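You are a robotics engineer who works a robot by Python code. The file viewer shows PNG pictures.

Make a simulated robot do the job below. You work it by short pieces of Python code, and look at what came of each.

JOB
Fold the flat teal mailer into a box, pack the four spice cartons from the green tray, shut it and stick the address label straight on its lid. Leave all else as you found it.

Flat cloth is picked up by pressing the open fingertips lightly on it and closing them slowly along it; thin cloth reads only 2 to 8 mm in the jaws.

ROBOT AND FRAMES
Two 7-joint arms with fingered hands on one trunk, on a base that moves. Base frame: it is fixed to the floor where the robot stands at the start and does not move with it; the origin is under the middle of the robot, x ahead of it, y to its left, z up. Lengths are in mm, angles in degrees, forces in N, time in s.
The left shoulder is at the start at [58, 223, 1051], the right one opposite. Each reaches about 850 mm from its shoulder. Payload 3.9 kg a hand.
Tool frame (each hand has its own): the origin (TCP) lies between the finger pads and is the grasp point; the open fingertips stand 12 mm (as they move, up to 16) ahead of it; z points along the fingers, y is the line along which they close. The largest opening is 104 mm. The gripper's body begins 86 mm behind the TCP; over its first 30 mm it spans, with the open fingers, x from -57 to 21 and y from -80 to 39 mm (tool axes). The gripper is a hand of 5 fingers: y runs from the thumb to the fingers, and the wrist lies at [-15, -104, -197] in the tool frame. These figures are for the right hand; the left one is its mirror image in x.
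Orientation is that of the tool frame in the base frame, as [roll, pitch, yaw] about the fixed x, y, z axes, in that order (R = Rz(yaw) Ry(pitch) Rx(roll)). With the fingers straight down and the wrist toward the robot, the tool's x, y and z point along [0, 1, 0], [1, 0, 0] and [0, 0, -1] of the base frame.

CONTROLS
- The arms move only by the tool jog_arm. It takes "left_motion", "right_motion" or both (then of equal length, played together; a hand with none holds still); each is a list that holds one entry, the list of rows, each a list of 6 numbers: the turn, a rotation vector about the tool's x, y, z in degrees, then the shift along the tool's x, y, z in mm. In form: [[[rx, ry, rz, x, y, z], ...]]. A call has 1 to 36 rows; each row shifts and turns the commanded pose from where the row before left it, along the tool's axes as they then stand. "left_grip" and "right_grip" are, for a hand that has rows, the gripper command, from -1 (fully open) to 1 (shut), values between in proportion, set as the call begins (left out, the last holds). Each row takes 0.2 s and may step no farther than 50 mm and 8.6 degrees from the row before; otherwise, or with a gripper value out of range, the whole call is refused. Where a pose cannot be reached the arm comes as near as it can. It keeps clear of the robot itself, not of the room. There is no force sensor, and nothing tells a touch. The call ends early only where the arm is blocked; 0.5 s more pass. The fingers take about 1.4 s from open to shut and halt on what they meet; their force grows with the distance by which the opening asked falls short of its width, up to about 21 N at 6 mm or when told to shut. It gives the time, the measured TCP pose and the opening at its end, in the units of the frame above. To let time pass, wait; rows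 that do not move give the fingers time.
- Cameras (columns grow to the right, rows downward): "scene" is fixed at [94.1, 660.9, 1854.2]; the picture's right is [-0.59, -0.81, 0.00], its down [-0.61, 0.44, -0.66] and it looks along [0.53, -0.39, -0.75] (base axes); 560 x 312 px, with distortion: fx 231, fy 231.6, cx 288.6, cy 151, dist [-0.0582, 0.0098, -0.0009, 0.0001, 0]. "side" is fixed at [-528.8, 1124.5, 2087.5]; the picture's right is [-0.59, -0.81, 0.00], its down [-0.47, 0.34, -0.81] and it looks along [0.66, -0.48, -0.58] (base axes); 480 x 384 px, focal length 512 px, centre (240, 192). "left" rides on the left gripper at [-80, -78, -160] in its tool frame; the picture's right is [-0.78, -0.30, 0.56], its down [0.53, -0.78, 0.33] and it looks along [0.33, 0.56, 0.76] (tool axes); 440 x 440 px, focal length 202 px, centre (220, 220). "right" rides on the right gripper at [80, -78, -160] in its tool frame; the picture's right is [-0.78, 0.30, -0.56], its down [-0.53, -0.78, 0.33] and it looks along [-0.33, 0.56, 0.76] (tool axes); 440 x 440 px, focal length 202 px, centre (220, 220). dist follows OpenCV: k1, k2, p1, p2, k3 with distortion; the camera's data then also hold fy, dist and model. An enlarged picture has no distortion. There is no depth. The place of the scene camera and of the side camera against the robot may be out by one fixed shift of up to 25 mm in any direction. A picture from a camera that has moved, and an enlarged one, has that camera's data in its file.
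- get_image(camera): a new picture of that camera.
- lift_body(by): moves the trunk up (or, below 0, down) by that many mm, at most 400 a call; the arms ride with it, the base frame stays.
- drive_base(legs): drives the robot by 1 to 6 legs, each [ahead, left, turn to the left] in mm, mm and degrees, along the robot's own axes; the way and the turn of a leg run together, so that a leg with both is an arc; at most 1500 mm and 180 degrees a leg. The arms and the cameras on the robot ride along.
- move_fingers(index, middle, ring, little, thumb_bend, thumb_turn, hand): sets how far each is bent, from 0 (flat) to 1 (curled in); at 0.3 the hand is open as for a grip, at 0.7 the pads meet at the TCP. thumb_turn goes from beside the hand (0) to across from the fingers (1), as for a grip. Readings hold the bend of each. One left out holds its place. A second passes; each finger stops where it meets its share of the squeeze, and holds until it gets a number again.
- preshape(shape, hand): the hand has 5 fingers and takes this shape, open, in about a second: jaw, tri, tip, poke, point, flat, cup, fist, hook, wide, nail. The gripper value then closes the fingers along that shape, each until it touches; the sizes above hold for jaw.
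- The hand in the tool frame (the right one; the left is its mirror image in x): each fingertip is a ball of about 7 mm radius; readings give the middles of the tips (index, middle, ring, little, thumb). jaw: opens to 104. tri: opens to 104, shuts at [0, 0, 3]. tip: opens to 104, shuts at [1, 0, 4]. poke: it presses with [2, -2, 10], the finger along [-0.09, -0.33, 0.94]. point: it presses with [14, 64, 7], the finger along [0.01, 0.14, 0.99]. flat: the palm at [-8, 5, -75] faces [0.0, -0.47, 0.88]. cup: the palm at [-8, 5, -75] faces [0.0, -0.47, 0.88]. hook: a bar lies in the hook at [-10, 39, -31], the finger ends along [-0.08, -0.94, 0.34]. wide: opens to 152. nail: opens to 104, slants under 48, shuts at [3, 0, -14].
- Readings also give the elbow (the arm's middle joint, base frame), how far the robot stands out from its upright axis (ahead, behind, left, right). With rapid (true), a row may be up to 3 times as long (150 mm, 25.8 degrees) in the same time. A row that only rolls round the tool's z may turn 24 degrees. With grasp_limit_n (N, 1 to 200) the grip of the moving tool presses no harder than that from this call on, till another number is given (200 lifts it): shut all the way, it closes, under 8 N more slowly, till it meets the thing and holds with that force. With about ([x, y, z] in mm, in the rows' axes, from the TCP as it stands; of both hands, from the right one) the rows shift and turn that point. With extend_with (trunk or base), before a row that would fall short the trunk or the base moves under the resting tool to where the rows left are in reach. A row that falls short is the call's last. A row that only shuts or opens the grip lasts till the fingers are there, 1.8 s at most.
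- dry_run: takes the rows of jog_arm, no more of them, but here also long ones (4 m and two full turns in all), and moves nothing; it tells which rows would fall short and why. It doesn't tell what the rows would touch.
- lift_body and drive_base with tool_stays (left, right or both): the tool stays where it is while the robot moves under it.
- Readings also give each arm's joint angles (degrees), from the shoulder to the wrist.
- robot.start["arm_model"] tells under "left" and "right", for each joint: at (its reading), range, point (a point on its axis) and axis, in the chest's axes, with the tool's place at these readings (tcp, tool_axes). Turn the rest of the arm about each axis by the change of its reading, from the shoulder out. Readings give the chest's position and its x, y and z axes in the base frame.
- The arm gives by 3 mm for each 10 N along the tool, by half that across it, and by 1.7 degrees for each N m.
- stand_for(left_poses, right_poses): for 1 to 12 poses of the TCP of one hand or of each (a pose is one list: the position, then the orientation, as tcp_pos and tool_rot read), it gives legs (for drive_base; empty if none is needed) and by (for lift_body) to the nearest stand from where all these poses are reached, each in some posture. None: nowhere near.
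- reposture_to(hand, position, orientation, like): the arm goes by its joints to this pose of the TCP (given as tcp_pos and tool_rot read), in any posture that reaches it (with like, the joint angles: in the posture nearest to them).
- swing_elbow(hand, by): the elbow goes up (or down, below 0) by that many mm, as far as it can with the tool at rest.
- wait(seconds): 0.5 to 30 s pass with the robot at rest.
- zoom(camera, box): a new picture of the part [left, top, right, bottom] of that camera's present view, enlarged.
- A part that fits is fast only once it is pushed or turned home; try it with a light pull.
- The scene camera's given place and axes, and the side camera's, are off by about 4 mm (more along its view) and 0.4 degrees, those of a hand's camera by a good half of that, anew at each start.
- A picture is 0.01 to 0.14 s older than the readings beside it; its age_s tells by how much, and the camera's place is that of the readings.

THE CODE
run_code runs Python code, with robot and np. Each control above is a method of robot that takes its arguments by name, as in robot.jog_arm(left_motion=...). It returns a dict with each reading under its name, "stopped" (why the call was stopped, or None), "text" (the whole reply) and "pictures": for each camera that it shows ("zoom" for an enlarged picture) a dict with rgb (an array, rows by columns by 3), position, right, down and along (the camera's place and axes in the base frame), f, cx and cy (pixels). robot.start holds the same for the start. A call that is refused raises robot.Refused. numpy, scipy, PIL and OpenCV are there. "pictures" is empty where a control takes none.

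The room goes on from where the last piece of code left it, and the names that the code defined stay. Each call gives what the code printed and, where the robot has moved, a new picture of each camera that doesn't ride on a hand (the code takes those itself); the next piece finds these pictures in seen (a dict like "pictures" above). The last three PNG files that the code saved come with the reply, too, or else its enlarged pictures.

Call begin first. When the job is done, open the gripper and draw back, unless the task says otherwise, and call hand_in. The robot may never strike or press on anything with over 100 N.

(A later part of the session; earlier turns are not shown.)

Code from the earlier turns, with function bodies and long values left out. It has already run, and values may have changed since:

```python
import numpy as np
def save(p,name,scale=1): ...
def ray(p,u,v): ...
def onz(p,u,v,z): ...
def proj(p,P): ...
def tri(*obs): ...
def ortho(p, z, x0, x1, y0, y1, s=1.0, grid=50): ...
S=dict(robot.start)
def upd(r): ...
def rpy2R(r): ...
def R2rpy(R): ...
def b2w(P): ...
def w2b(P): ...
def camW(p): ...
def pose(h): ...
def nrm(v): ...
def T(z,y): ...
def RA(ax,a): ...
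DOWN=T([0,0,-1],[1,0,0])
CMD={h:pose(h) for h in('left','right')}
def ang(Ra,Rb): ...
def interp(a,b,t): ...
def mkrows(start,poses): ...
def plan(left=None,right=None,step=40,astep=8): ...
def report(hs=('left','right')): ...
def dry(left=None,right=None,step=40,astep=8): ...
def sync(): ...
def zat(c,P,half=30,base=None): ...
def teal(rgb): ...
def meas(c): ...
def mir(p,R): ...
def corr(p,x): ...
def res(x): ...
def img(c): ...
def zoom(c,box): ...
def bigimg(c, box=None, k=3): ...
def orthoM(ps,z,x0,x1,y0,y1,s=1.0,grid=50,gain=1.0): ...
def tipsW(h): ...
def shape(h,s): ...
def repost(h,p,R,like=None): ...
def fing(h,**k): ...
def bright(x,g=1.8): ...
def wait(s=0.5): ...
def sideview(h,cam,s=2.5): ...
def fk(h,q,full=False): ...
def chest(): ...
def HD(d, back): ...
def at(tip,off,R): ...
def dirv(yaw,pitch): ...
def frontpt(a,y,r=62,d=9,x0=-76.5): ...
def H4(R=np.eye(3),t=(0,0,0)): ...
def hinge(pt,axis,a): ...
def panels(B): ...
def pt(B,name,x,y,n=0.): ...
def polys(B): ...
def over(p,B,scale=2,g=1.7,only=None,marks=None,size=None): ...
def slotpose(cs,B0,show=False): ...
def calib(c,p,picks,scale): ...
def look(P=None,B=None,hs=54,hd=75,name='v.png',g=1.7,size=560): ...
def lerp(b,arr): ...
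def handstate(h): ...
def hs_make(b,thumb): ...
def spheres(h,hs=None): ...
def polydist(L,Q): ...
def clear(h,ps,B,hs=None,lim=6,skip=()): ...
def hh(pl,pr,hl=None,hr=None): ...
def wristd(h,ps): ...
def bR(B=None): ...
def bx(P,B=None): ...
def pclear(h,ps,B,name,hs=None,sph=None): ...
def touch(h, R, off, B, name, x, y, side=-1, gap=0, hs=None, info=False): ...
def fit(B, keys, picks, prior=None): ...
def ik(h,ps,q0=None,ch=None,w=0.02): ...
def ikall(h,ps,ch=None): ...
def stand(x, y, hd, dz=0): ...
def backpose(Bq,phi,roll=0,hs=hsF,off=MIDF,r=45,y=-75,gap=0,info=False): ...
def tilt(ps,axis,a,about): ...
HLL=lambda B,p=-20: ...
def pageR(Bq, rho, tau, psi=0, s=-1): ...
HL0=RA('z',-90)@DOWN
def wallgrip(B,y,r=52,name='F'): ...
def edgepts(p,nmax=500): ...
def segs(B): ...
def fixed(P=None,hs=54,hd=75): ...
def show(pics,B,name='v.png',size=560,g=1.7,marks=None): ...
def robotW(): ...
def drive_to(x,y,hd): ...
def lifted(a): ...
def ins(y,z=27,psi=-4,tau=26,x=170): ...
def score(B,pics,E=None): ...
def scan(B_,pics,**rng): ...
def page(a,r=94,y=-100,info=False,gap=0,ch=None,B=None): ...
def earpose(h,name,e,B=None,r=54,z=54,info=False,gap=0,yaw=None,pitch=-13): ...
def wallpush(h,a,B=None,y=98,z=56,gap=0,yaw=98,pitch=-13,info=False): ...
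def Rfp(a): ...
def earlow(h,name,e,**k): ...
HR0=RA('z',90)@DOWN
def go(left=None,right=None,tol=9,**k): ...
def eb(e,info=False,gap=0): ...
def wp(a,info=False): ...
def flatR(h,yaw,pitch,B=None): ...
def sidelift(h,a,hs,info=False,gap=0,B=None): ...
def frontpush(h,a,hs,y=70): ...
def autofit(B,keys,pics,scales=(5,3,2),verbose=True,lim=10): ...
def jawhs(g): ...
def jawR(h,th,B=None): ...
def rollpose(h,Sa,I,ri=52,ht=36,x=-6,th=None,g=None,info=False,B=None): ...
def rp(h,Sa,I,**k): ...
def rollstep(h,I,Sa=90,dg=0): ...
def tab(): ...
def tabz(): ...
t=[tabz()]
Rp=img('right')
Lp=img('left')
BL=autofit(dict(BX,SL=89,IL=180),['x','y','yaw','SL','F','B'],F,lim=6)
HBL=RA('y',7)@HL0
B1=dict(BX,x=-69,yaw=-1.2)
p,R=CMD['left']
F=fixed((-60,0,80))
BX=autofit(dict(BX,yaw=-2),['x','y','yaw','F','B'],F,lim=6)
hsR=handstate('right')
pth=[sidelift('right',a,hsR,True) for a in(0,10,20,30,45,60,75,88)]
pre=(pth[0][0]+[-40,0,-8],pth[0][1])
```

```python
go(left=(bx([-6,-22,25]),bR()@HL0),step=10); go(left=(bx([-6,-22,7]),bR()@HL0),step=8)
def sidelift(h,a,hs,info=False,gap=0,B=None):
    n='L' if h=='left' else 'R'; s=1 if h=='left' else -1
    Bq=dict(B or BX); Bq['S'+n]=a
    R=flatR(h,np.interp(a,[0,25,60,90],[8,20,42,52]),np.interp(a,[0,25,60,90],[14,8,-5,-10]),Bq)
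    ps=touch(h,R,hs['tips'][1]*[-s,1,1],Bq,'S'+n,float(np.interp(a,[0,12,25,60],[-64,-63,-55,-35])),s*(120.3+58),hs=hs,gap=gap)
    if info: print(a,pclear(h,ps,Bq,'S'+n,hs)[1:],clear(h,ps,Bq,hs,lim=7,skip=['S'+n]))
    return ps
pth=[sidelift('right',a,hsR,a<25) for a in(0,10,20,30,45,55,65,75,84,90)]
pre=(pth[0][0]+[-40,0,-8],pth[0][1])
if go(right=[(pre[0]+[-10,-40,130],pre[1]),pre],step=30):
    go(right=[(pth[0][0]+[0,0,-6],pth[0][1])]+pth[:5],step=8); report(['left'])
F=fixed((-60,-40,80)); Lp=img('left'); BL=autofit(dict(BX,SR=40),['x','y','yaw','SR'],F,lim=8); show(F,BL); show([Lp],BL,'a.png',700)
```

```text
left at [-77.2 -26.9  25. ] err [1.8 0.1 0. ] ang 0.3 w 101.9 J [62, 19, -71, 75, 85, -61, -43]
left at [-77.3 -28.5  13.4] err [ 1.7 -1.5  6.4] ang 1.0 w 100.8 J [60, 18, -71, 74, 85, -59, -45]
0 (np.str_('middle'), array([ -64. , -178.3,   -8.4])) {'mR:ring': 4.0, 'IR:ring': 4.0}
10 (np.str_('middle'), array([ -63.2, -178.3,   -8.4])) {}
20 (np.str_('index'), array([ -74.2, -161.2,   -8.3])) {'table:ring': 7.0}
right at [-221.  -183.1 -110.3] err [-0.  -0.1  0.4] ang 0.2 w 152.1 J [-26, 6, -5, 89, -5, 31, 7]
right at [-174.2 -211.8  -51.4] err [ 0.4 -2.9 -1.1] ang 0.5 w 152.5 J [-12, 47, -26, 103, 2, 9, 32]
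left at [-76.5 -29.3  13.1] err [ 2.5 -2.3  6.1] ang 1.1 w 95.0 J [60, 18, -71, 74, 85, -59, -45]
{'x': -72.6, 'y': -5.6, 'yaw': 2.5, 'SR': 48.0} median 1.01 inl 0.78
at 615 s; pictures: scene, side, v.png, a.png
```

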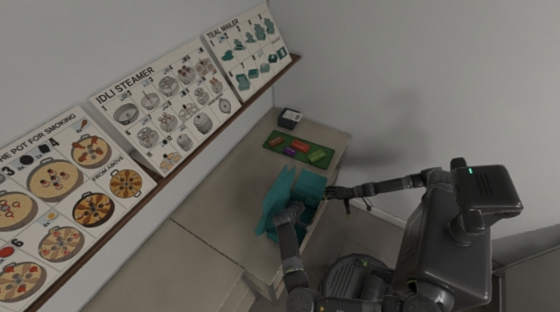

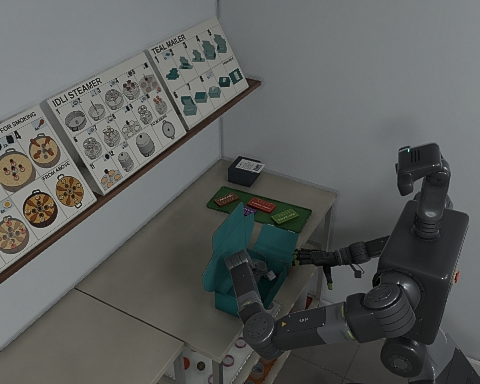

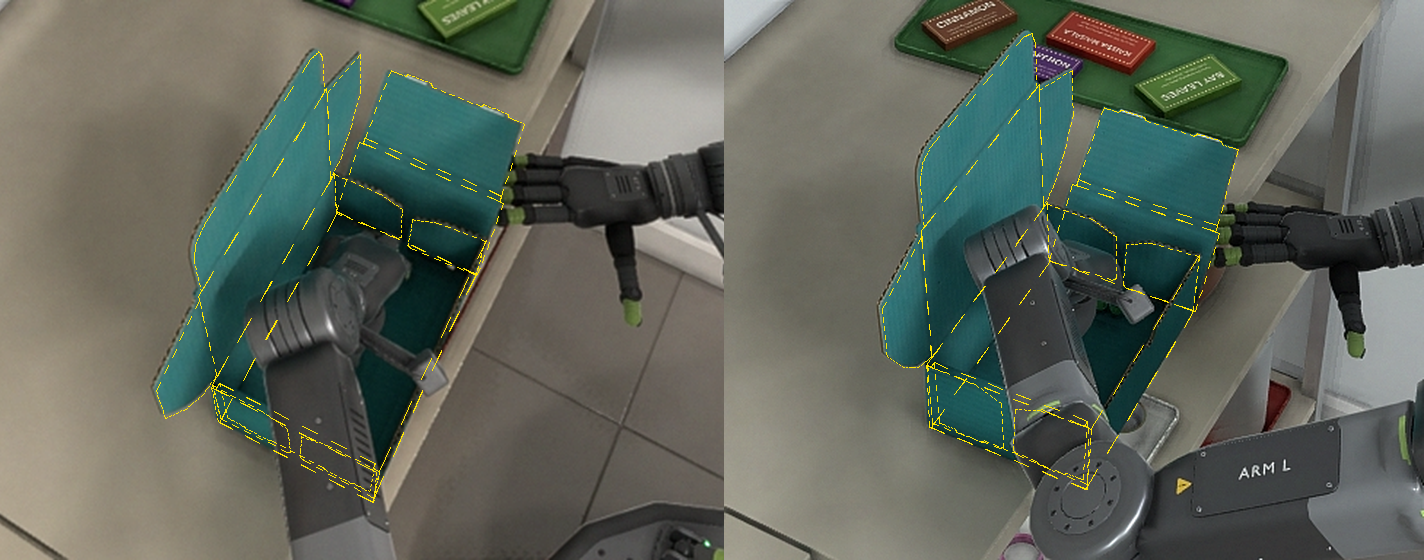

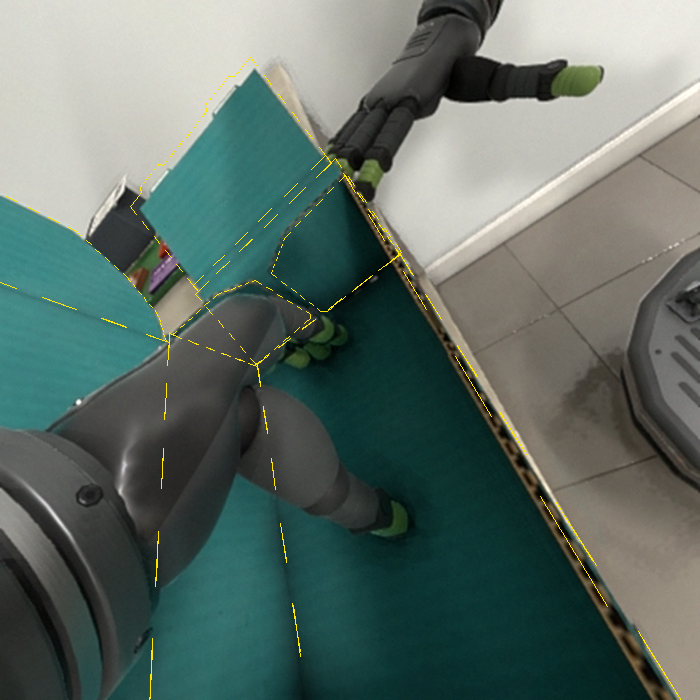

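```python
import inspect
report()
print(BX)
```

```text
left at [-76.5 -29.3  13.1] err [ 2.5 -2.3  6.1] ang 1.1 w 95.0 J [60, 18, -71, 74, 85, -59, -45]
right at [-174.2 -211.8  -51.4] err [ 0.4 -2.9 -1.1] ang 0.5 w 152.5 J [-12, 47, -26, 103, 2, 9, 32]
{'F': 87.8, 'x': -73.8, 'y': -4.8, 'yaw': 2.0, 'z': 0, 'pitch': 0, 'roll': 0, 'B': 88.1, 'lid': 0, 'eBR': 88.9, 'eFR': 93.0, 'eFL': 90, 'eBL': 90, 'IL': 180, 'SL': 90}
at 615 s; pictures: none, as the robot has not moved
```

```python
BX.update(x=-72.6,y=-5.6,yaw=2.5)
pth=[sidelift('right',a,hsR) for a in (45,55,65,75,84,90)]
print(dry(right=pth[1:]))
ok=go(right=pth[1:3],step=8)
Bq=dict(BX,SR=65); look(B=Bq)
```

```text
every row is in reach
right fingertips at the last pose, as now bent (base frame): [[469.0, 207.0, 840.0], [491.0, 213.0, 841.0], [511.0, 201.0, 841.0], [527.0, 171.0, 840.0], [346.0, 93.0, 829.0]]
right at [-162.1 -216.5  -25.4] err [ 0.5 -2.3  0.6] ang 0.4 w 149.5 J [12, 63, -50, 103, 2, 11, 46]
at 619 s; pictures: scene, side, v.png
```

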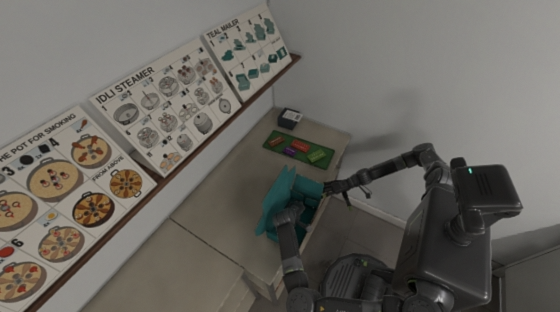

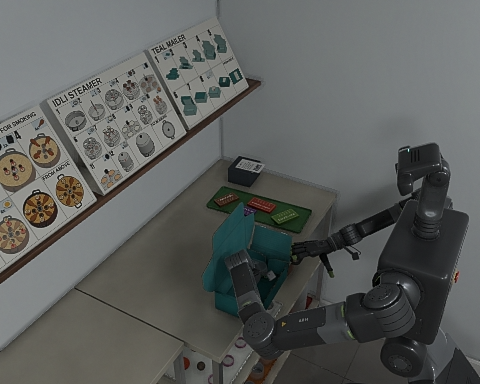

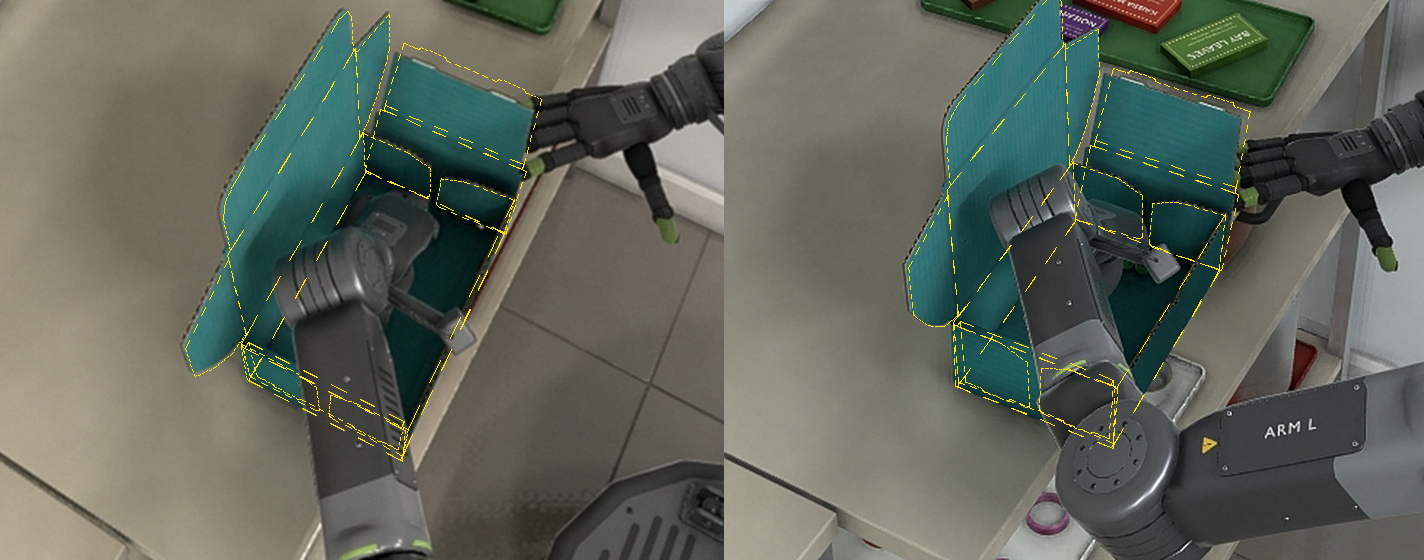

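```python
ok=go(right=pth[3:],step=8)
Bq=dict(BX,SR=85); pics=fixed(); Bq=autofit(Bq,['x','y','yaw','SR'],pics); show(pics,Bq)
```

```text
right at [-157.8 -203.8   -7.7] err [ 1.1 -2.2  0.6] ang 0.8 w 151.6 J [36, 67, -74, 103, -6, 13, 59]
{'x': -72.4, 'y': -6.0, 'yaw': 2.3, 'SR': 90.0} median 0.79 inl 0.84
at 621 s; pictures: scene, side, v.png
```

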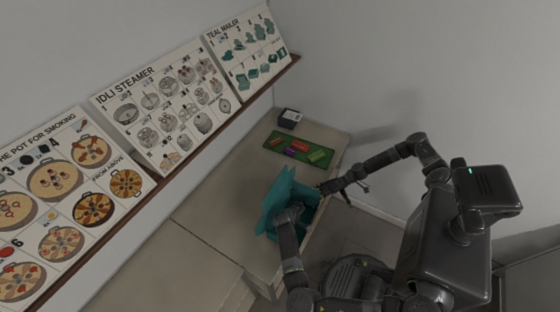

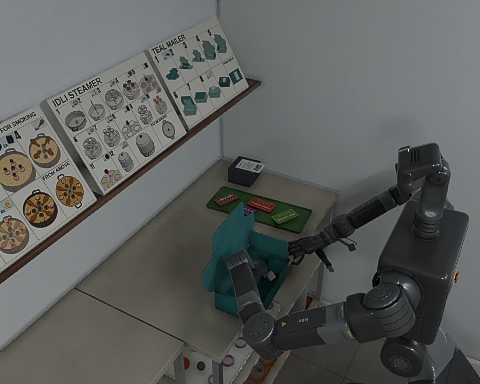

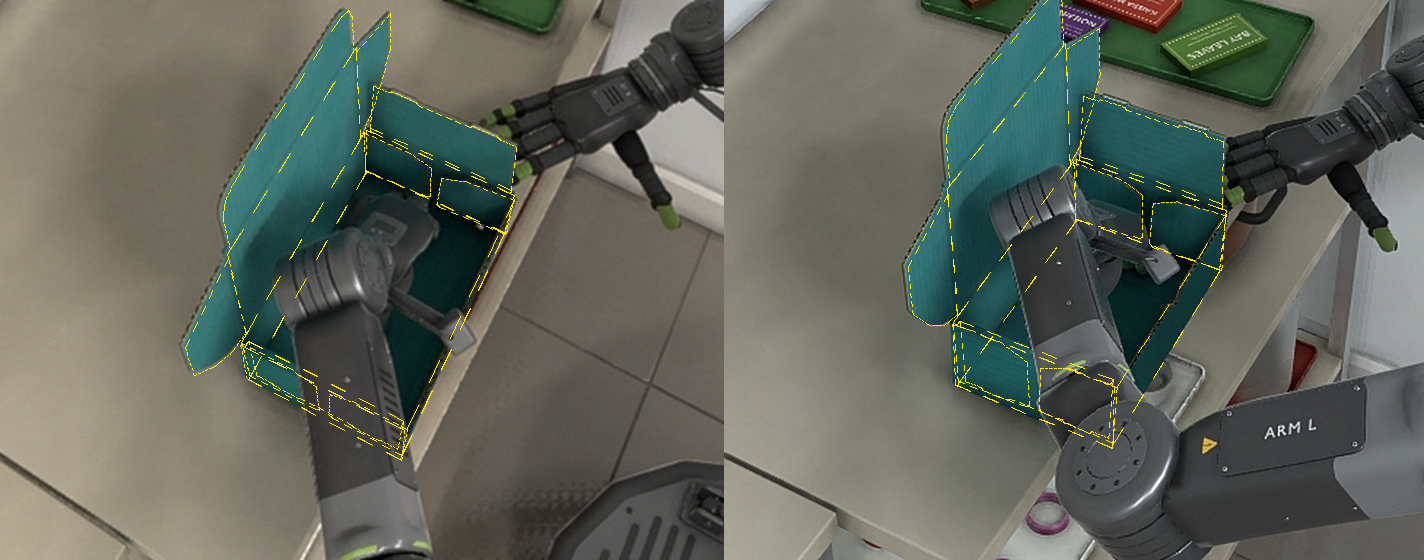

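```python
BX.update(x=-72.4,y=-6.0,yaw=2.3)
ok=go(right=[sidelift('right',a,hsR) for a in (75,60,45)],step=8)
p,R=CMD['right']
if ok: go(right=[(p+[-50,-40,10],R),(p+[-70,-40,130],R)],step=25)
Bq=dict(BX,SR=55); pics=fixed(); Bq=autofit(Bq,['x','y','yaw','SR'],pics); show(pics,Bq)
```

```text
right at [-172.  -211.8  -48.9] err [ 0.1 -1.2  1.4] ang 0.3 w 151.7 J [-11, 48, -26, 102, 3, 10, 31]
right at [-244.3 -251.5   81.6] err [-2.2 -0.9  1.9] ang 0.2 w 151.7 J [-48, 61, 10, 130, 12, 6, 33]
{'x': -72.2, 'y': -5.5, 'yaw': 1.8, 'SR': 59.4} median 0.92 inl 0.80
at 626 s; pictures: scene, side, v.png
```

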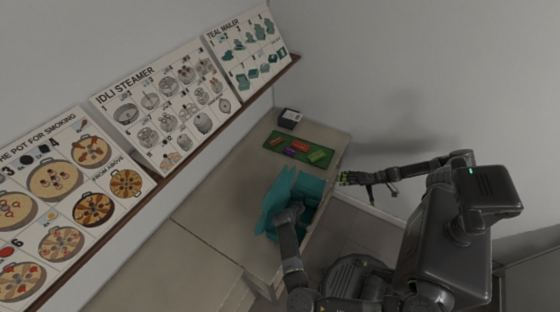

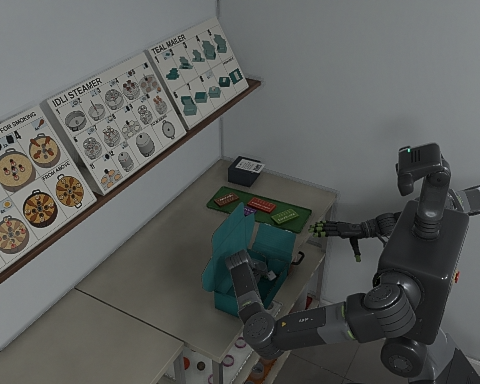

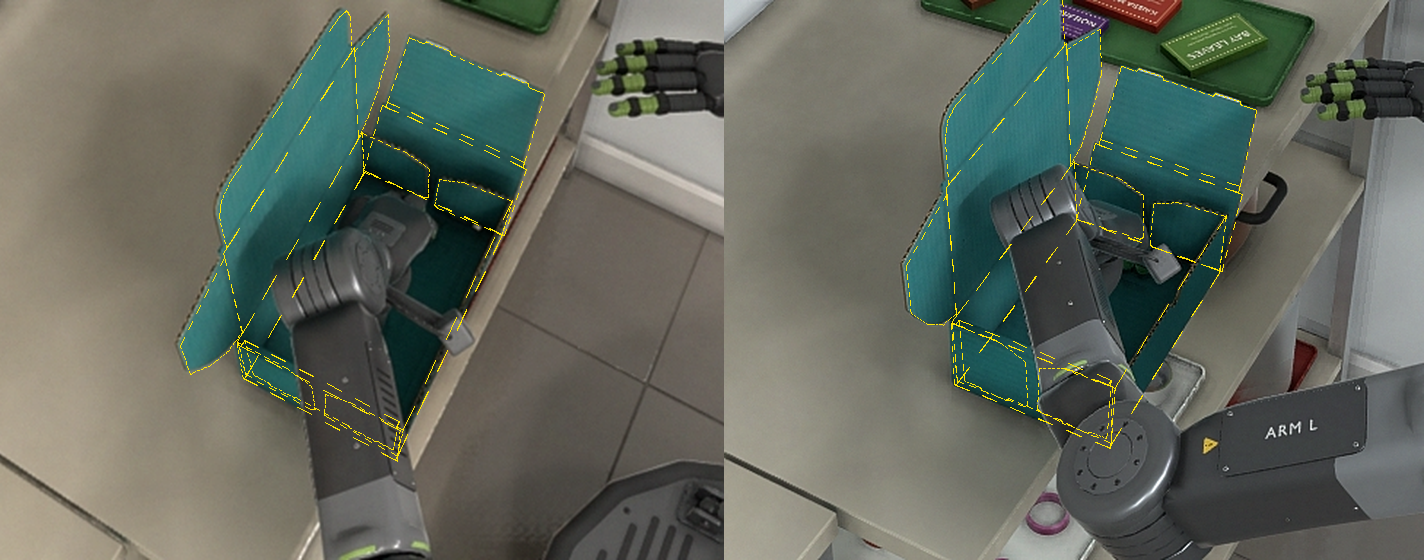

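```python
BX.update(x=-72.3,y=-5.7,yaw=2.0,SR=59)
Rh=bR()@HL0
go(left=[(bx([-6,-22,24]),Rh)],step=10)
go(left=[(bx([-6,-22,24]),Rh)],lg=0,quiet=True)
go(left=[(bx([-8,55,24]),Rh)],step=20)
go(left=[(bx([-8,55,8]),Rh)],step=8)
shape('right','jaw')
h='right'
st=rp(h,59,0)[0]; pre=(st[0]+[0,-30,8],st[1])
print(st[0],pre[0],np.round(pre[1],2), pose('right'))
for ps in [pre]+[rp(h,a,i)[0] for a,i in((59,0),(90,15),(90,60),(90,100),(90,160))]+[(bx([-8,-116,24]),jawR(h,14))]:
    print(np.round(ps[0]),ikall(h,ps,chest()))
```

```text
left at [-77.2 -28.1  24.4] err [ 0.3 -0.2  0.4] ang 0.2 w 96.0 J [62, 18, -71, 74, 84, -61, -43]
left at [-81.5  48.6  24. ] err [ 0.7 -0.4  0. ] ang 0.0 w 51.6 J [60, 29, -69, 80, 89, -62, -49]
left at [-81.9  48.1  13.8] err [ 0.3 -0.9  5.8] ang 0.1 w 51.6 J [59, 28, -69, 79, 88, -61, -50]
[ -70.1 -241.8   69.4] [ -70.1 -271.8   77.4] [[-1.  -0.  -0. ]
 [-0.   0.6  0.8]
 [ 0.   0.8 -0.6]] (array([-243.5, -250.7,   82.7]), array([[-0.6,  0.6,  0.5],
       [ 0.8,  0.4,  0.4],
       [ 0. ,  0.6, -0.8]]))
[ -70. -272.   77.] [([53, 27, -12, 20, 110, -113, -108], [-308, -375, 218]), ([69, 33, -122, 20, -153, -107, -125], [-290, -393, 266]), ([59, 33, -63, 20, -24, 107, 65], [-306, -395, 239])]
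[ -70. -242.   69.] [([47, 24, -4, 29, 105, -110, -104], [-320, -360, 191]), ([70, 34, -120, 29, -156, -100, -127], [-291, -401, 275]), ([56, 35, -65, 29, -22, 99, 66], [-317, -403, 231])]
[ -73. -159.   94.] [([38, 22, -12, 55, 114, -96, -91], [-351, -350, 154]), ([77, 39, -118, 55, -160, -79, -128], [-292, -421, 312]), ([54, 39, -66, 55, -21, 79, 72], [-333, -423, 232])]
[ -74. -124.   77.] [([37, 21, -15, 58, 111, -91, -90], [-354, -339, 147]), ([78, 36, -120, 58, -159, -73, -129], [-282, -408, 312]), ([54, 37, -67, 58, -24, 73, 73], [-329, -413, 225])]
[ -75. -104.   62.] [([39, 24, -26, 66, 106, -82, -84], [-352, -355, 157]), ([87, 34, -130, 66, -161, -59, -127], [-268, -399, 351]), ([58, 38, -72, 66, -34, 63, 82], [-321, -418, 242])]
[ -74. -115.   38.] [([53, 32, -53, 77, 93, -73, -64], [-318, -389, 216]), ([71, 37, -86, 77, -65, 56, 112], [-293, -413, 292])]
[ -76. -122.   24.] [([46, 31, -44, 73, 96, -74, -73], [-337, -385, 190]), ([65, 39, -81, 73, -56, 56, 100], [-307, -420, 269])]
at 635 s; pictures: scene, side
```

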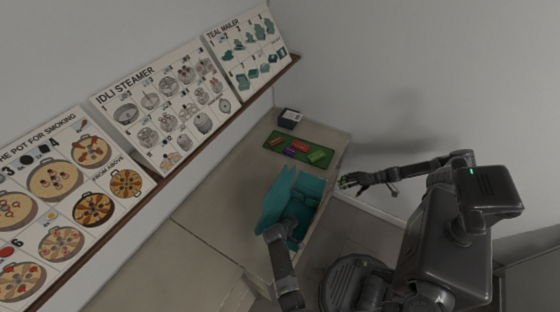

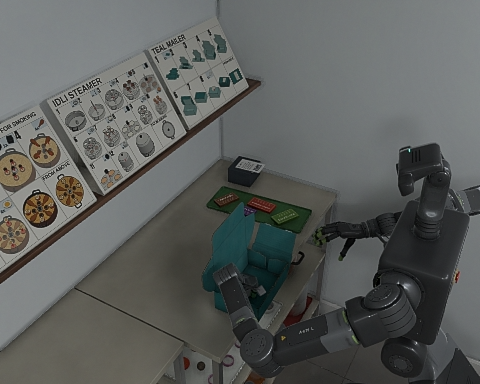

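```python
print([j['range'] for j in robot.start['arm_model']['right']['joints']] if 'joints' in robot.start['arm_model']['right'] else robot.start['arm_model']['right'])
print(robotW(),chest())
for sx,sy in((-566,-60),(-540,-60),(-540,-100)):
    ch=stand(sx,sy,0,0)
    print(sx,sy)
    for ps in [pre,rp(h,90,15)[0],rp(h,90,160)[0],(bx([-8,-116,24]),jawR(h,14))]:
        print('  ',ikall(h,ps,ch)[:1])
    print('  L',ikall('left',CMD['left'],ch)[:1])
```

```text
{'at': [94.1, 33.54, -60.29, 98.83, -123.72, 97.28, -126.23], 'range': [[-66.0, 170.0], [-23.0, 147.0], [-147.0, 147.0], [2.0, 144.0], [-164.0, 164.0], [-115.0, 115.0], [-172.0, 172.0]], 'point': [[37.6, -154.6, 0.2], [37.6, -224.1, 0.1], [119.3, -278.4, 6.1], [318.8, -390.6, 30.7], [366.5, -321.9, 83.3], [430.1, -157.4, 189.2], [470.1, -157.4, 151.5]], 'axis': [[0.0002, -1.0, -0.001], [0.0737, 0.001, -0.9973], [0.8314, -0.5524, 0.0609], [-0.337, -0.414, 0.8456], [0.309, 0.7998, 0.5147], [-0.5526, 0.5914, -0.5872], [0.7286, 0.0008, -0.6849]], 'slides': [False, False, False, False, False, False, False], 'tcp': [566.5, -142.2, 12.5], 'tool_axes': [[-0.0002, 1.0, 0.0009], [0.9855, 0.0, 0.1697], [0.1697, 0.0009, -0.9855]]}
[-566.4   -6.2   -0.1] (array([-584.9,   -6.1,  390.5]), array([[ 1., -0.,  0.],
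       [ 0.,  1., -0.],
       [-0.,  0.,  1.]]))
-566 -60
   [([43, 25, -8, 44, 113, -104, -96], [-338, -420, 159])]
   [([38, 20, -15, 63, 113, -88, -86], [-353, -389, 131])]
   [([57, 27, -57, 79, 90, -70, -57], [-297, -419, 206])]
   [([50, 27, -48, 76, 94, -70, -66], [-319, -420, 179])]
  L [([54, 33, -58, 82, 87, -69, -55], [-318, 329, 206])]
-540 -60
   [([36, 28, -8, 55, 117, -101, -92], [-344, -433, 142])]
   [([33, 22, -15, 72, 115, -86, -84], [-352, -401, 119])]
   [([55, 31, -58, 86, 89, -68, -53], [-283, -436, 204])]
   [([47, 31, -49, 83, 94, -68, -63], [-309, -437, 175])]
  L [([52, 37, -59, 89, 86, -67, -51], [-306, 345, 205])]
-540 -100
   [([34, 25, -10, 61, 117, -96, -90], [-348, -460, 131])]
   [([33, 19, -18, 73, 113, -82, -83], [-349, -425, 114])]
   [([56, 26, -60, 84, 87, -66, -49], [-270, -451, 202])]
   [([49, 26, -52, 83, 91, -65, -59], [-296, -455, 173])]
  L [([51, 41, -56, 89, 89, -68, -56], [-321, 325, 210])]
at 635 s; pictures: none, as the robot has not moved
```

```python
go(left=[(bx([-8,55,26]),Rh)],step=10)
c=robotW()
upd(robot.drive_base(legs=[[float(-545-c[0]),float(-70-c[1]),0]],tool_stays='left')); sync(); print(robotW()); report()
go(left=[(bx([-8,55,24]),Rh),(bx([-8,55,8]),Rh)],step=8)
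p,R=CMD['right']
go(right=[(p+[0,0,130],R)],step=30)
repost('right',pre[0]+[-30,-20,130],pre[1],like=[45,40,-30,60,110,-95,-85])
pics=fixed(); Bq=autofit(BX,['x','y','yaw','SR'],pics); show(pics,Bq)
```

```text
left at [-81.6  49.5  27.2] err [0.7 0.5 1.2] ang 0.1 w 52.5 J [60, 29, -68, 81, 88, -63, -48]
[-543.7  -63.4    0.1]
left at [-81.5  49.9  26.2] err [0. 0. 0.] ang 0.0 w 52.5 J [57, 39, -67, 88, 92, -63, -52]
right at [-221.9 -313.8   81.8] err [0. 0. 0.] ang 0.0 w 97.3 J [-48, 61, 10, 130, 12, 6, 33]
left at [-82.1  48.1  14.9] err [ 0.1 -0.9  6.9] ang 0.3 w 52.8 J [56, 39, -67, 86, 91, -62, -54]
right at [-221.4 -316.9  203.3] err [ 0.5 -3.1 -8.5] ang 0.2 w 97.3 J [-37, 41, 35, 144, -95, 38, 153]
!! ['right hand out of reach, approached as far as the arm can: row 5 (row 5: joint 4 at its end (1 is at the shoulder); short by 9.0 mm and 0.0 degrees)']
right at [ -99.8 -292.1  207.7] err [ 0.3 -0.3  0.3] ang 0.2 w 97.3 J [34, 41, -13, 77, 133, -91, -77]
{'x': -72.5, 'y': -5.6, 'yaw': 1.9, 'SR': 59.0} median 0.86 inl 0.83
at 650 s; pictures: scene, side, v.png
```

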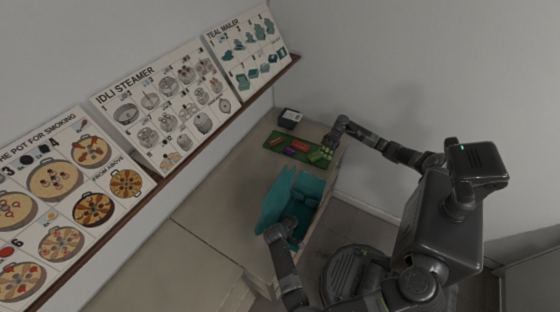

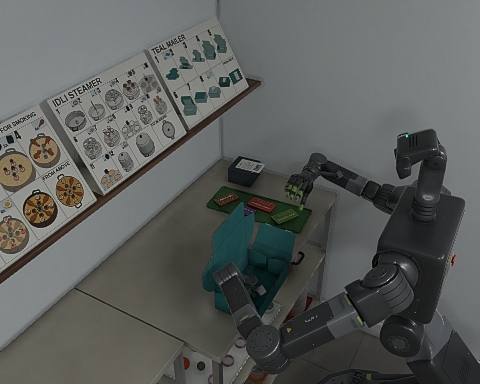

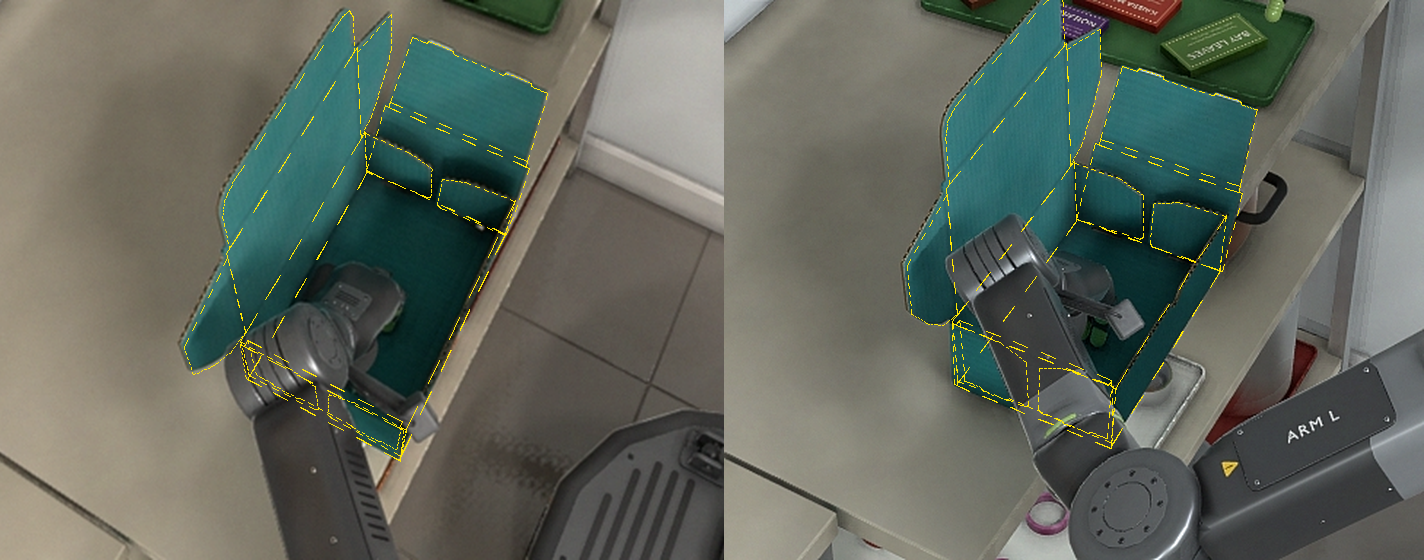

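```python
h='right'
st=rp(h,59,0)[0]; pre=(st[0]+[0,-30,8],st[1])
ok=go(right=[(pre[0]+[0,0,60],pre[1]),pre],step=20,rg=-1)
path=[rp(h,a,i)[0] for a,i in((59,0),(68,0),(78,0),(86,4),(90,15),(90,30))]
print(dry(right=path))
if ok: ok=go(right=path,step=8,rg=-1)
Bq=dict(BX,SR=90,IR=30); pics=fixed(); show(pics,Bq)
```

```text
right at [ -69.2 -271.    78.6] err [0.8 0.8 1.2] ang 0.2 w 97.3 J [37, 30, -19, 51, 125, -97, -97]
every row is in reach
right fingertips at the last pose, as now bent (base frame): [[496.0, 253.0, 914.0], [511.0, 262.0, 915.0], [526.0, 267.0, 918.0], [548.0, 259.0, 927.0], [535.0, 189.0, 824.0]]
right at [ -73.3 -145.8   90.7] err [ 0.1  0.  -0.9] ang 0.5 w 97.3 J [33, 23, -23, 69, 119, -81, -88]
at 659 s; pictures: scene, side, v.png
```

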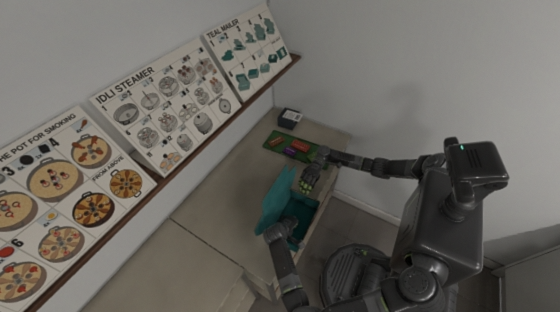

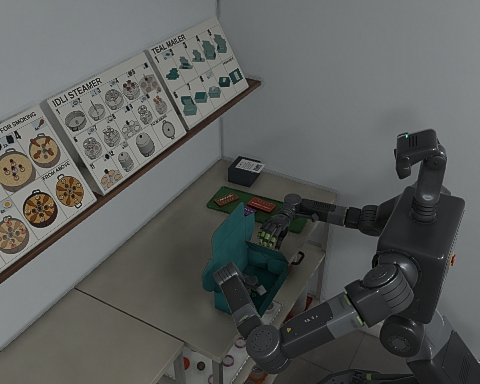

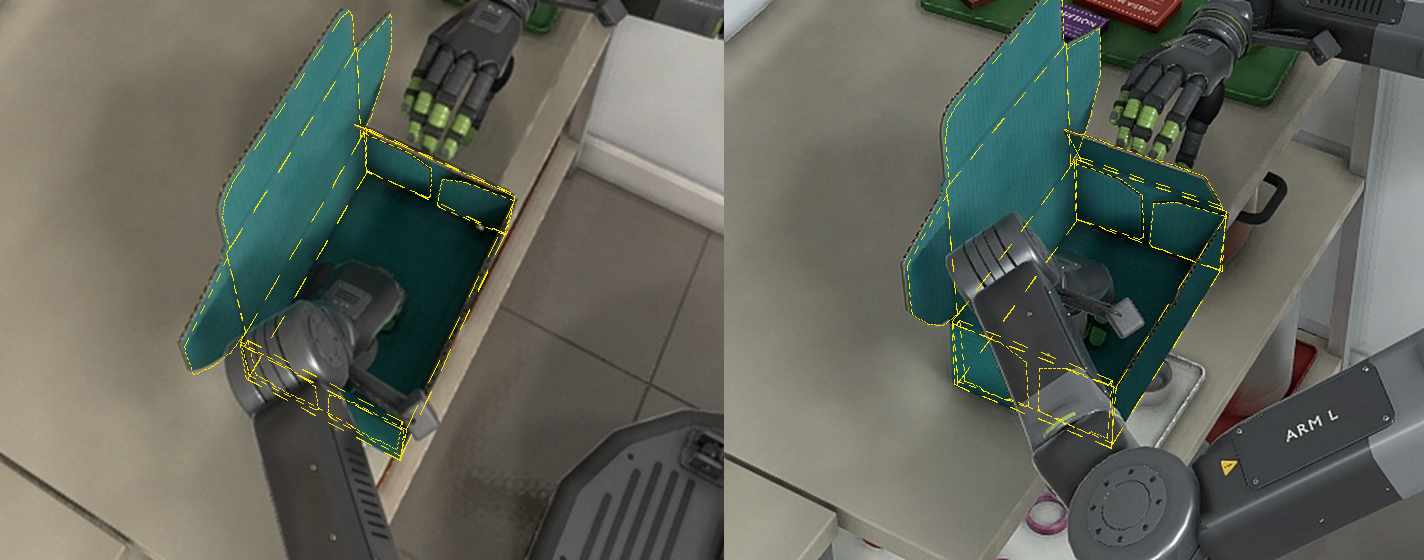

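```python
ok=go(right=[rp(h,a,i)[0] for a,i in((90,45),(90,60))],step=8,rg=-1)
for I in (70,80,90,100):
    if ok: ok=rollstep(h,I)
Bq=dict(BX,SR=90,IR=100); pics=fixed(); show(pics+[img('left')],Bq,size=480)
```

```text
right at [ -73.8 -123.8   77. ] err [ 0.4 -0.1  0.5] ang 0.4 w 97.7 J [33, 21, -25, 69, 116, -78, -88]
70 g -0.54 err [ 1.7 -1.4 -1.5] tips y [ 42.4  43.5  45.4  45.2 -38.5] want 47
80 g -0.46 err [ 0.5 -0.4  0.2] tips y [ 40.5  42.2  37.9  39.  -39.8] want 45
90 g -0.38 err [0.3 0.2 0.1] tips y [ 43.4  44.   39.1  41.  -42.1] want 43
100 g -0.29 err [1.6 0.8 0.8] tips y [ 40.6  41.9  41.4  42.6 -40.5] want 40
Traceback (most recent call last):
  File "code106", line 4, in <module>
    Bq=dict(BX,SR=90,IR=100); pics=fixed(); show(pics+[img('left')],Bq,size=480)
                                            ~~~~^^^^^^^^^^^^^^^^^^^^^^^^^^^^^^^^
  File "code36", line 43, in show
    save(np.hstack(o),name)
         ~~~~~~~~~^^^
ValueError: all the input array dimensions except for the concatenation axis must match exactly, but along dimension 0, the array at index 0 has size 480 and the array at index 2 has size 479
at 666 s; pictures: scene, side, 978_zoom.png, 980_zoom.png
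```

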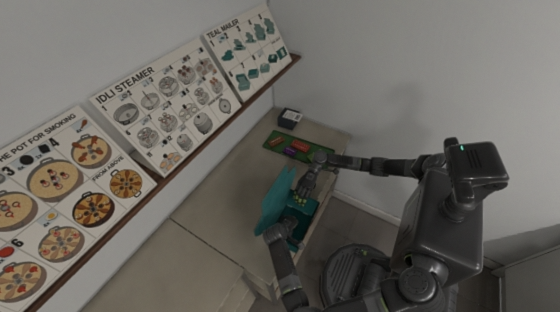

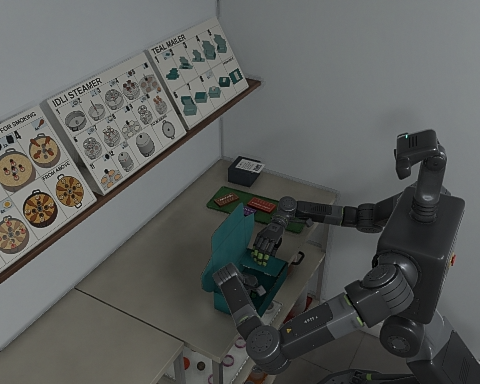

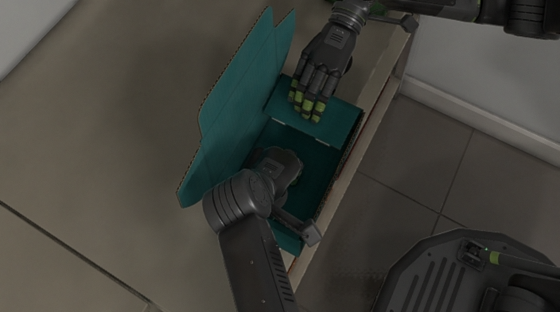

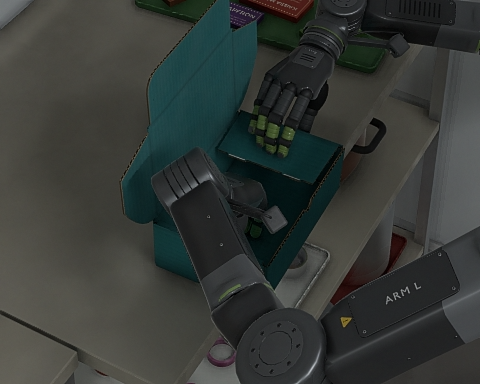

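```python
def show(pics,B,name='v.png',size=560,g=1.7,marks=None):
    o=[]
    for p in pics:
        A=over(p,B,g=g,size=size,marks=marks); w=A.shape[1]
        if w>1.5*size: A=A[:,int(w*0.14):int(w*0.86)]
        o.append(A)
    m=min(a.shape[0] for a in o)
    save(np.hstack([a[:m] for a in o]),name)
ok=True
for I in (110,120,130,140,150,160):
    if ok: ok=rollstep(h,I)
Bq=dict(BX,SR=90,IR=160); pics=fixed(); show(pics+[zat('left',bx([0,-105,30]),70)],Bq,size=480)
```

```text
110 g -0.18 err [1.5 0.4 0.2] tips y [ 38.6  39.   36.9  37.7 -36.3] want 38
120 g -0.06 err [1.  2.1 1.4] tips y [ 36.   36.3  34.5  36.9 -34.1] want 35
130 g 0.06 err [0.7 0.2 0.4] tips y [ 32.2  32.7  29.8  29.8 -28.1] want 31
140 g 0.20 err [ 2.4 -0.5 -0.7] tips y [ 28.2  29.   29.1  26.3 -23.6] want 28
150 g 0.34 err [1.4 0.  1. ] tips y [ 25.1  25.5  27.9  23.9 -21.1] want 24
160 g 0.49 err [1.8 0.1 1.3] tips y [ 19.7  20.6  23.8  20.1 -14.8] want 20
at 670 s; pictures: scene, side, v.png
```

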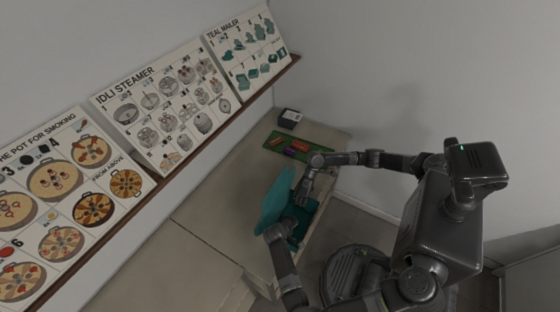

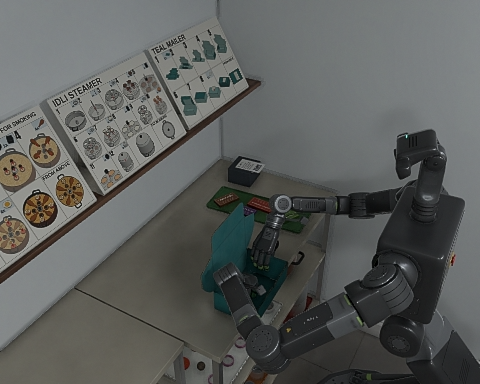

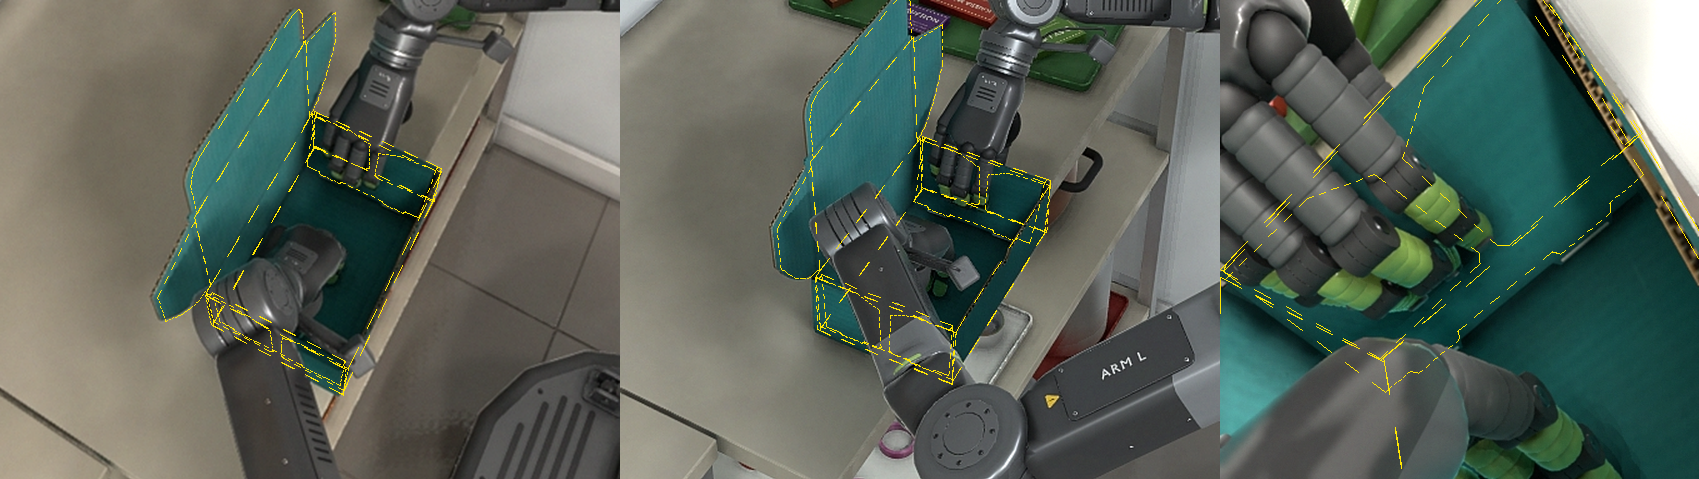

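```python
def rstep(y,z,th,g,w=0):
    ok=go(right=[(bx([-8,-y,z]),jawR('right',th))],step=4,rg=g,quiet=True)
    if w: wait(w)
    t=np.array(S['right_fingertips'])
    print((y,z,th,g),'err',pose('right')[0]-CMD['right'][0],'w',S['right_opening'] if 'right_opening' in S else [k for k in S if 'right' in k],'tips y',t[:,1]); return ok
go(right=[CMD['right']],rg=0.2,quiet=True)
rstep(106,21,2,0.2)
rstep(108,21.5,3,0.55)
a=zat('left',bx([-40,-108,5]),30)
rstep(110,22.5,6,1)
rstep(112,23.5,9,1,0.8)
b=zat('left',bx([-40,-108,5]),30)
rstep(114,24,12,1)
rstep(116,24,14,1,0.8)
c=zat('left',bx([-40,-108,5]),30)
save(np.hstack([bright(x['rgb'],2.2) for x in (a,b,c)]),'v.png')
```

```text
(106, 21, 2, 0.2) err [0.6 0.  0.4] w ['right_tcp_pos', 'right_tool_rot', 'right_grip_width', 'right_shape', 'right_bend', 'right_fingertips', 'right_joint angles', 'right_elbow', "right joints allow a turn about the tool's z of", 'right hand out of reach, approached as far as the arm can'] tips y [ 26.7  27.5  28.3  30.8 -29.3]
(108, 21.5, 3, 0.55) err [-0.3  0.3 -0.1] w ['right_tcp_pos', 'right_tool_rot', 'right_grip_width', 'right_shape', 'right_bend', 'right_fingertips', 'right_joint angles', 'right_elbow', "right joints allow a turn about the tool's z of", 'right hand out of reach, approached as far as the arm can'] tips y [ 26.7  27.3  25.   21.3 -21.6]
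(110, 22.5, 6, 1) err [ 0.4 -2.9 -2. ] w ['right_tcp_pos', 'right_tool_rot', 'right_grip_width', 'right_shape', 'right_bend', 'right_fingertips', 'right_joint angles', 'right_elbow', "right joints allow a turn about the tool's z of", 'right hand out of reach, approached as far as the arm can'] tips y [ 19.5  21.   20.   19.7 -13. ]
(112, 23.5, 9, 1) err [ 0.3 -2.6 -2.5] w ['right_tcp_pos', 'right_tool_rot', 'right_grip_width', 'right_shape', 'right_bend', 'right_fingertips', 'right_joint angles', 'right_elbow', "right joints allow a turn about the tool's z of", 'right hand out of reach, approached as far as the arm can'] tips y [15.8 17.  17.5 16.6 -9.8]
(114, 24, 12, 1) err [ 1.7 -1.5 -2.2] w ['right_tcp_pos', 'right_tool_rot', 'right_grip_width', 'right_shape', 'right_bend', 'right_fingertips', 'right_joint angles', 'right_elbow', "right joints allow a turn about the tool's z of", 'right hand out of reach, approached as far as the arm can'] tips y [13.2 14.1 15.3 15.7 -7.5]
(116, 24, 14, 1) err [-0.3 -1.9 -2.2] w ['right_tcp_pos', 'right_tool_rot', 'right_grip_width', 'right_shape', 'right_bend', 'right_fingertips', 'right_joint angles', 'right_elbow', "right joints allow a turn about the tool's z of", 'right hand out of reach, approached as far as the arm can'] tips y [12.5 11.7 15.3 16.  -6.6]
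at 681 s; pictures: scene, side, v.png
```

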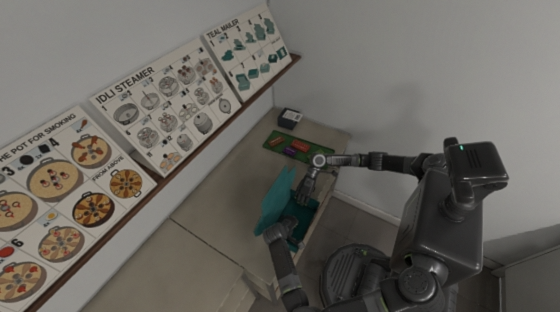

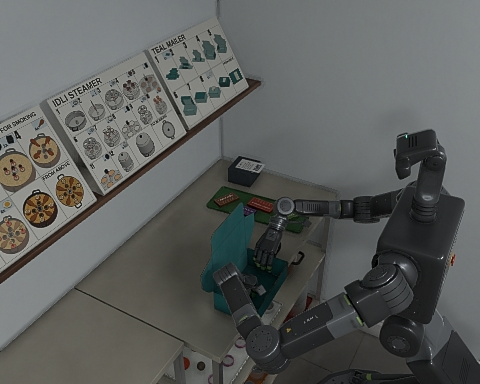

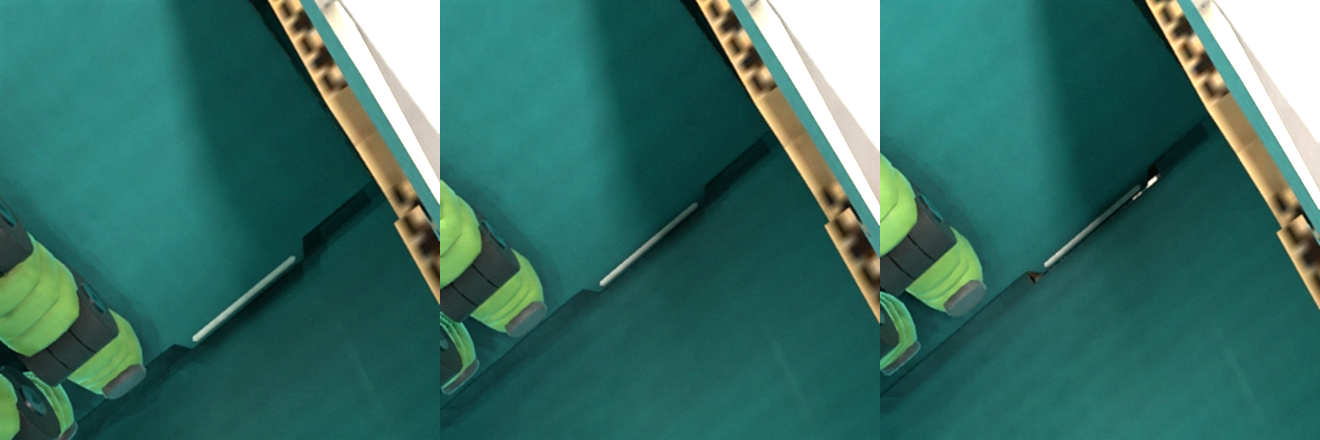

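```python
def rstep(y,z,th,g,w=0):
    ok=go(right=[(bx([-8,-y,z]),jawR('right',th))],step=4,rg=g,quiet=True)
    if w: wait(w)
    t=np.array(S['right_fingertips'])
    print((y,z,th,g),'err',pose('right')[0]-CMD['right'][0],'w',S['right_grip_width'],'tips y',t[:,1]); return ok
print(S['right_grip_width'])
rstep(117,22,9,1)
a=zat('left',bx([-40,-112,5]),24)
rstep(117,20,4,1)
b=zat('left',bx([-40,-112,5]),24)
rstep(117,19,0,1,0.8)
c=zat('left',bx([-40,-112,5]),24)
save(np.hstack([bright(x['rgb'],2.2) for x in (a,b,c)]),'v.png')
```

```text
11.6
(117, 22, 9, 1) err [ 0.3  0.6 -3.1] w 11.7 tips y [12.5 12.8 15.3 16.  -6.5]
(117, 20, 4, 1) err [ 0.2  0.7 -1.2] w 11.7 tips y [12.5 12.8 15.3 14.2 -6.8]
(117, 19, 0, 1) err [ 0.3  1.1 -0.4] w 11.9 tips y [12.5 13.3 15.3 13.3 -6.8]
at 683 s; pictures: scene, side, v.png
```

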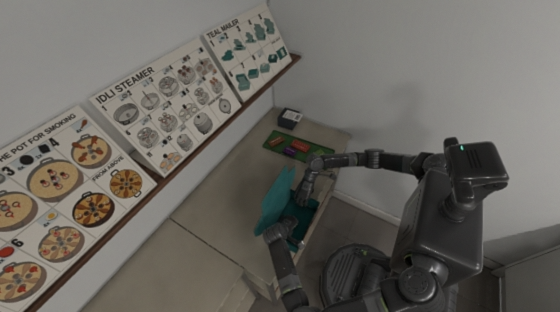

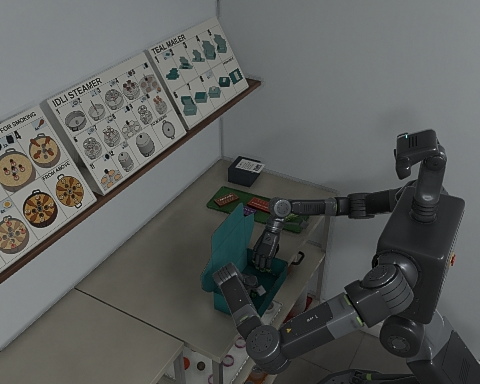

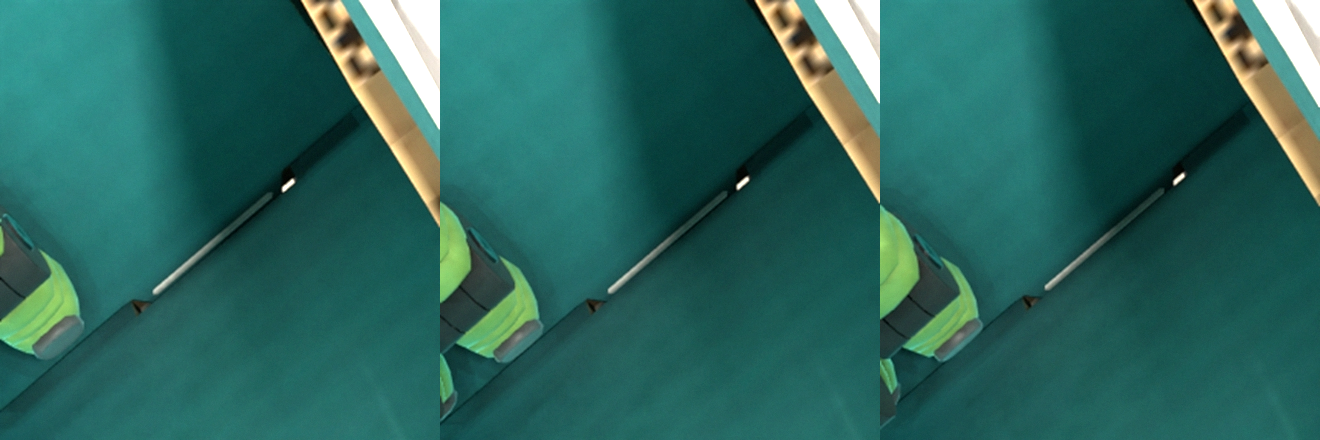

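```python
go(right=[CMD['right']],rg=1,grasp_limit_n=200,quiet=True); wait(0.6); print(S['right_grip_width'])
rstep(116.5,22,8,1)
a=zat('left',bx([-40,-112,5]),24)
rstep(117,25,14,1,0.8)
b=zat('left',bx([-40,-112,5]),24)
rstep(118,26,17,1,0.8)
c=zat('left',bx([-40,-112,5]),24)
save(np.hstack([bright(x['rgb'],2.2) for x in (a,b,c)]),'v.png')
```

```text
11.8
(116.5, 22, 8, 1) err [ 0.4 -1.1 -1.6] w 11.3 tips y [12.5 13.7 15.3 13.6 -6.7]
(117, 25, 14, 1) err [-0.6 -0.6 -3.4] w 10.7 tips y [12.5 12.  15.3 13.7 -7.5]
(118, 26, 17, 1) err [-0.8  0.4 -4.1] w 9.9 tips y [10.7 12.  15.3 13.5 -7.6]
at 689 s; pictures: scene, side, v.png
```

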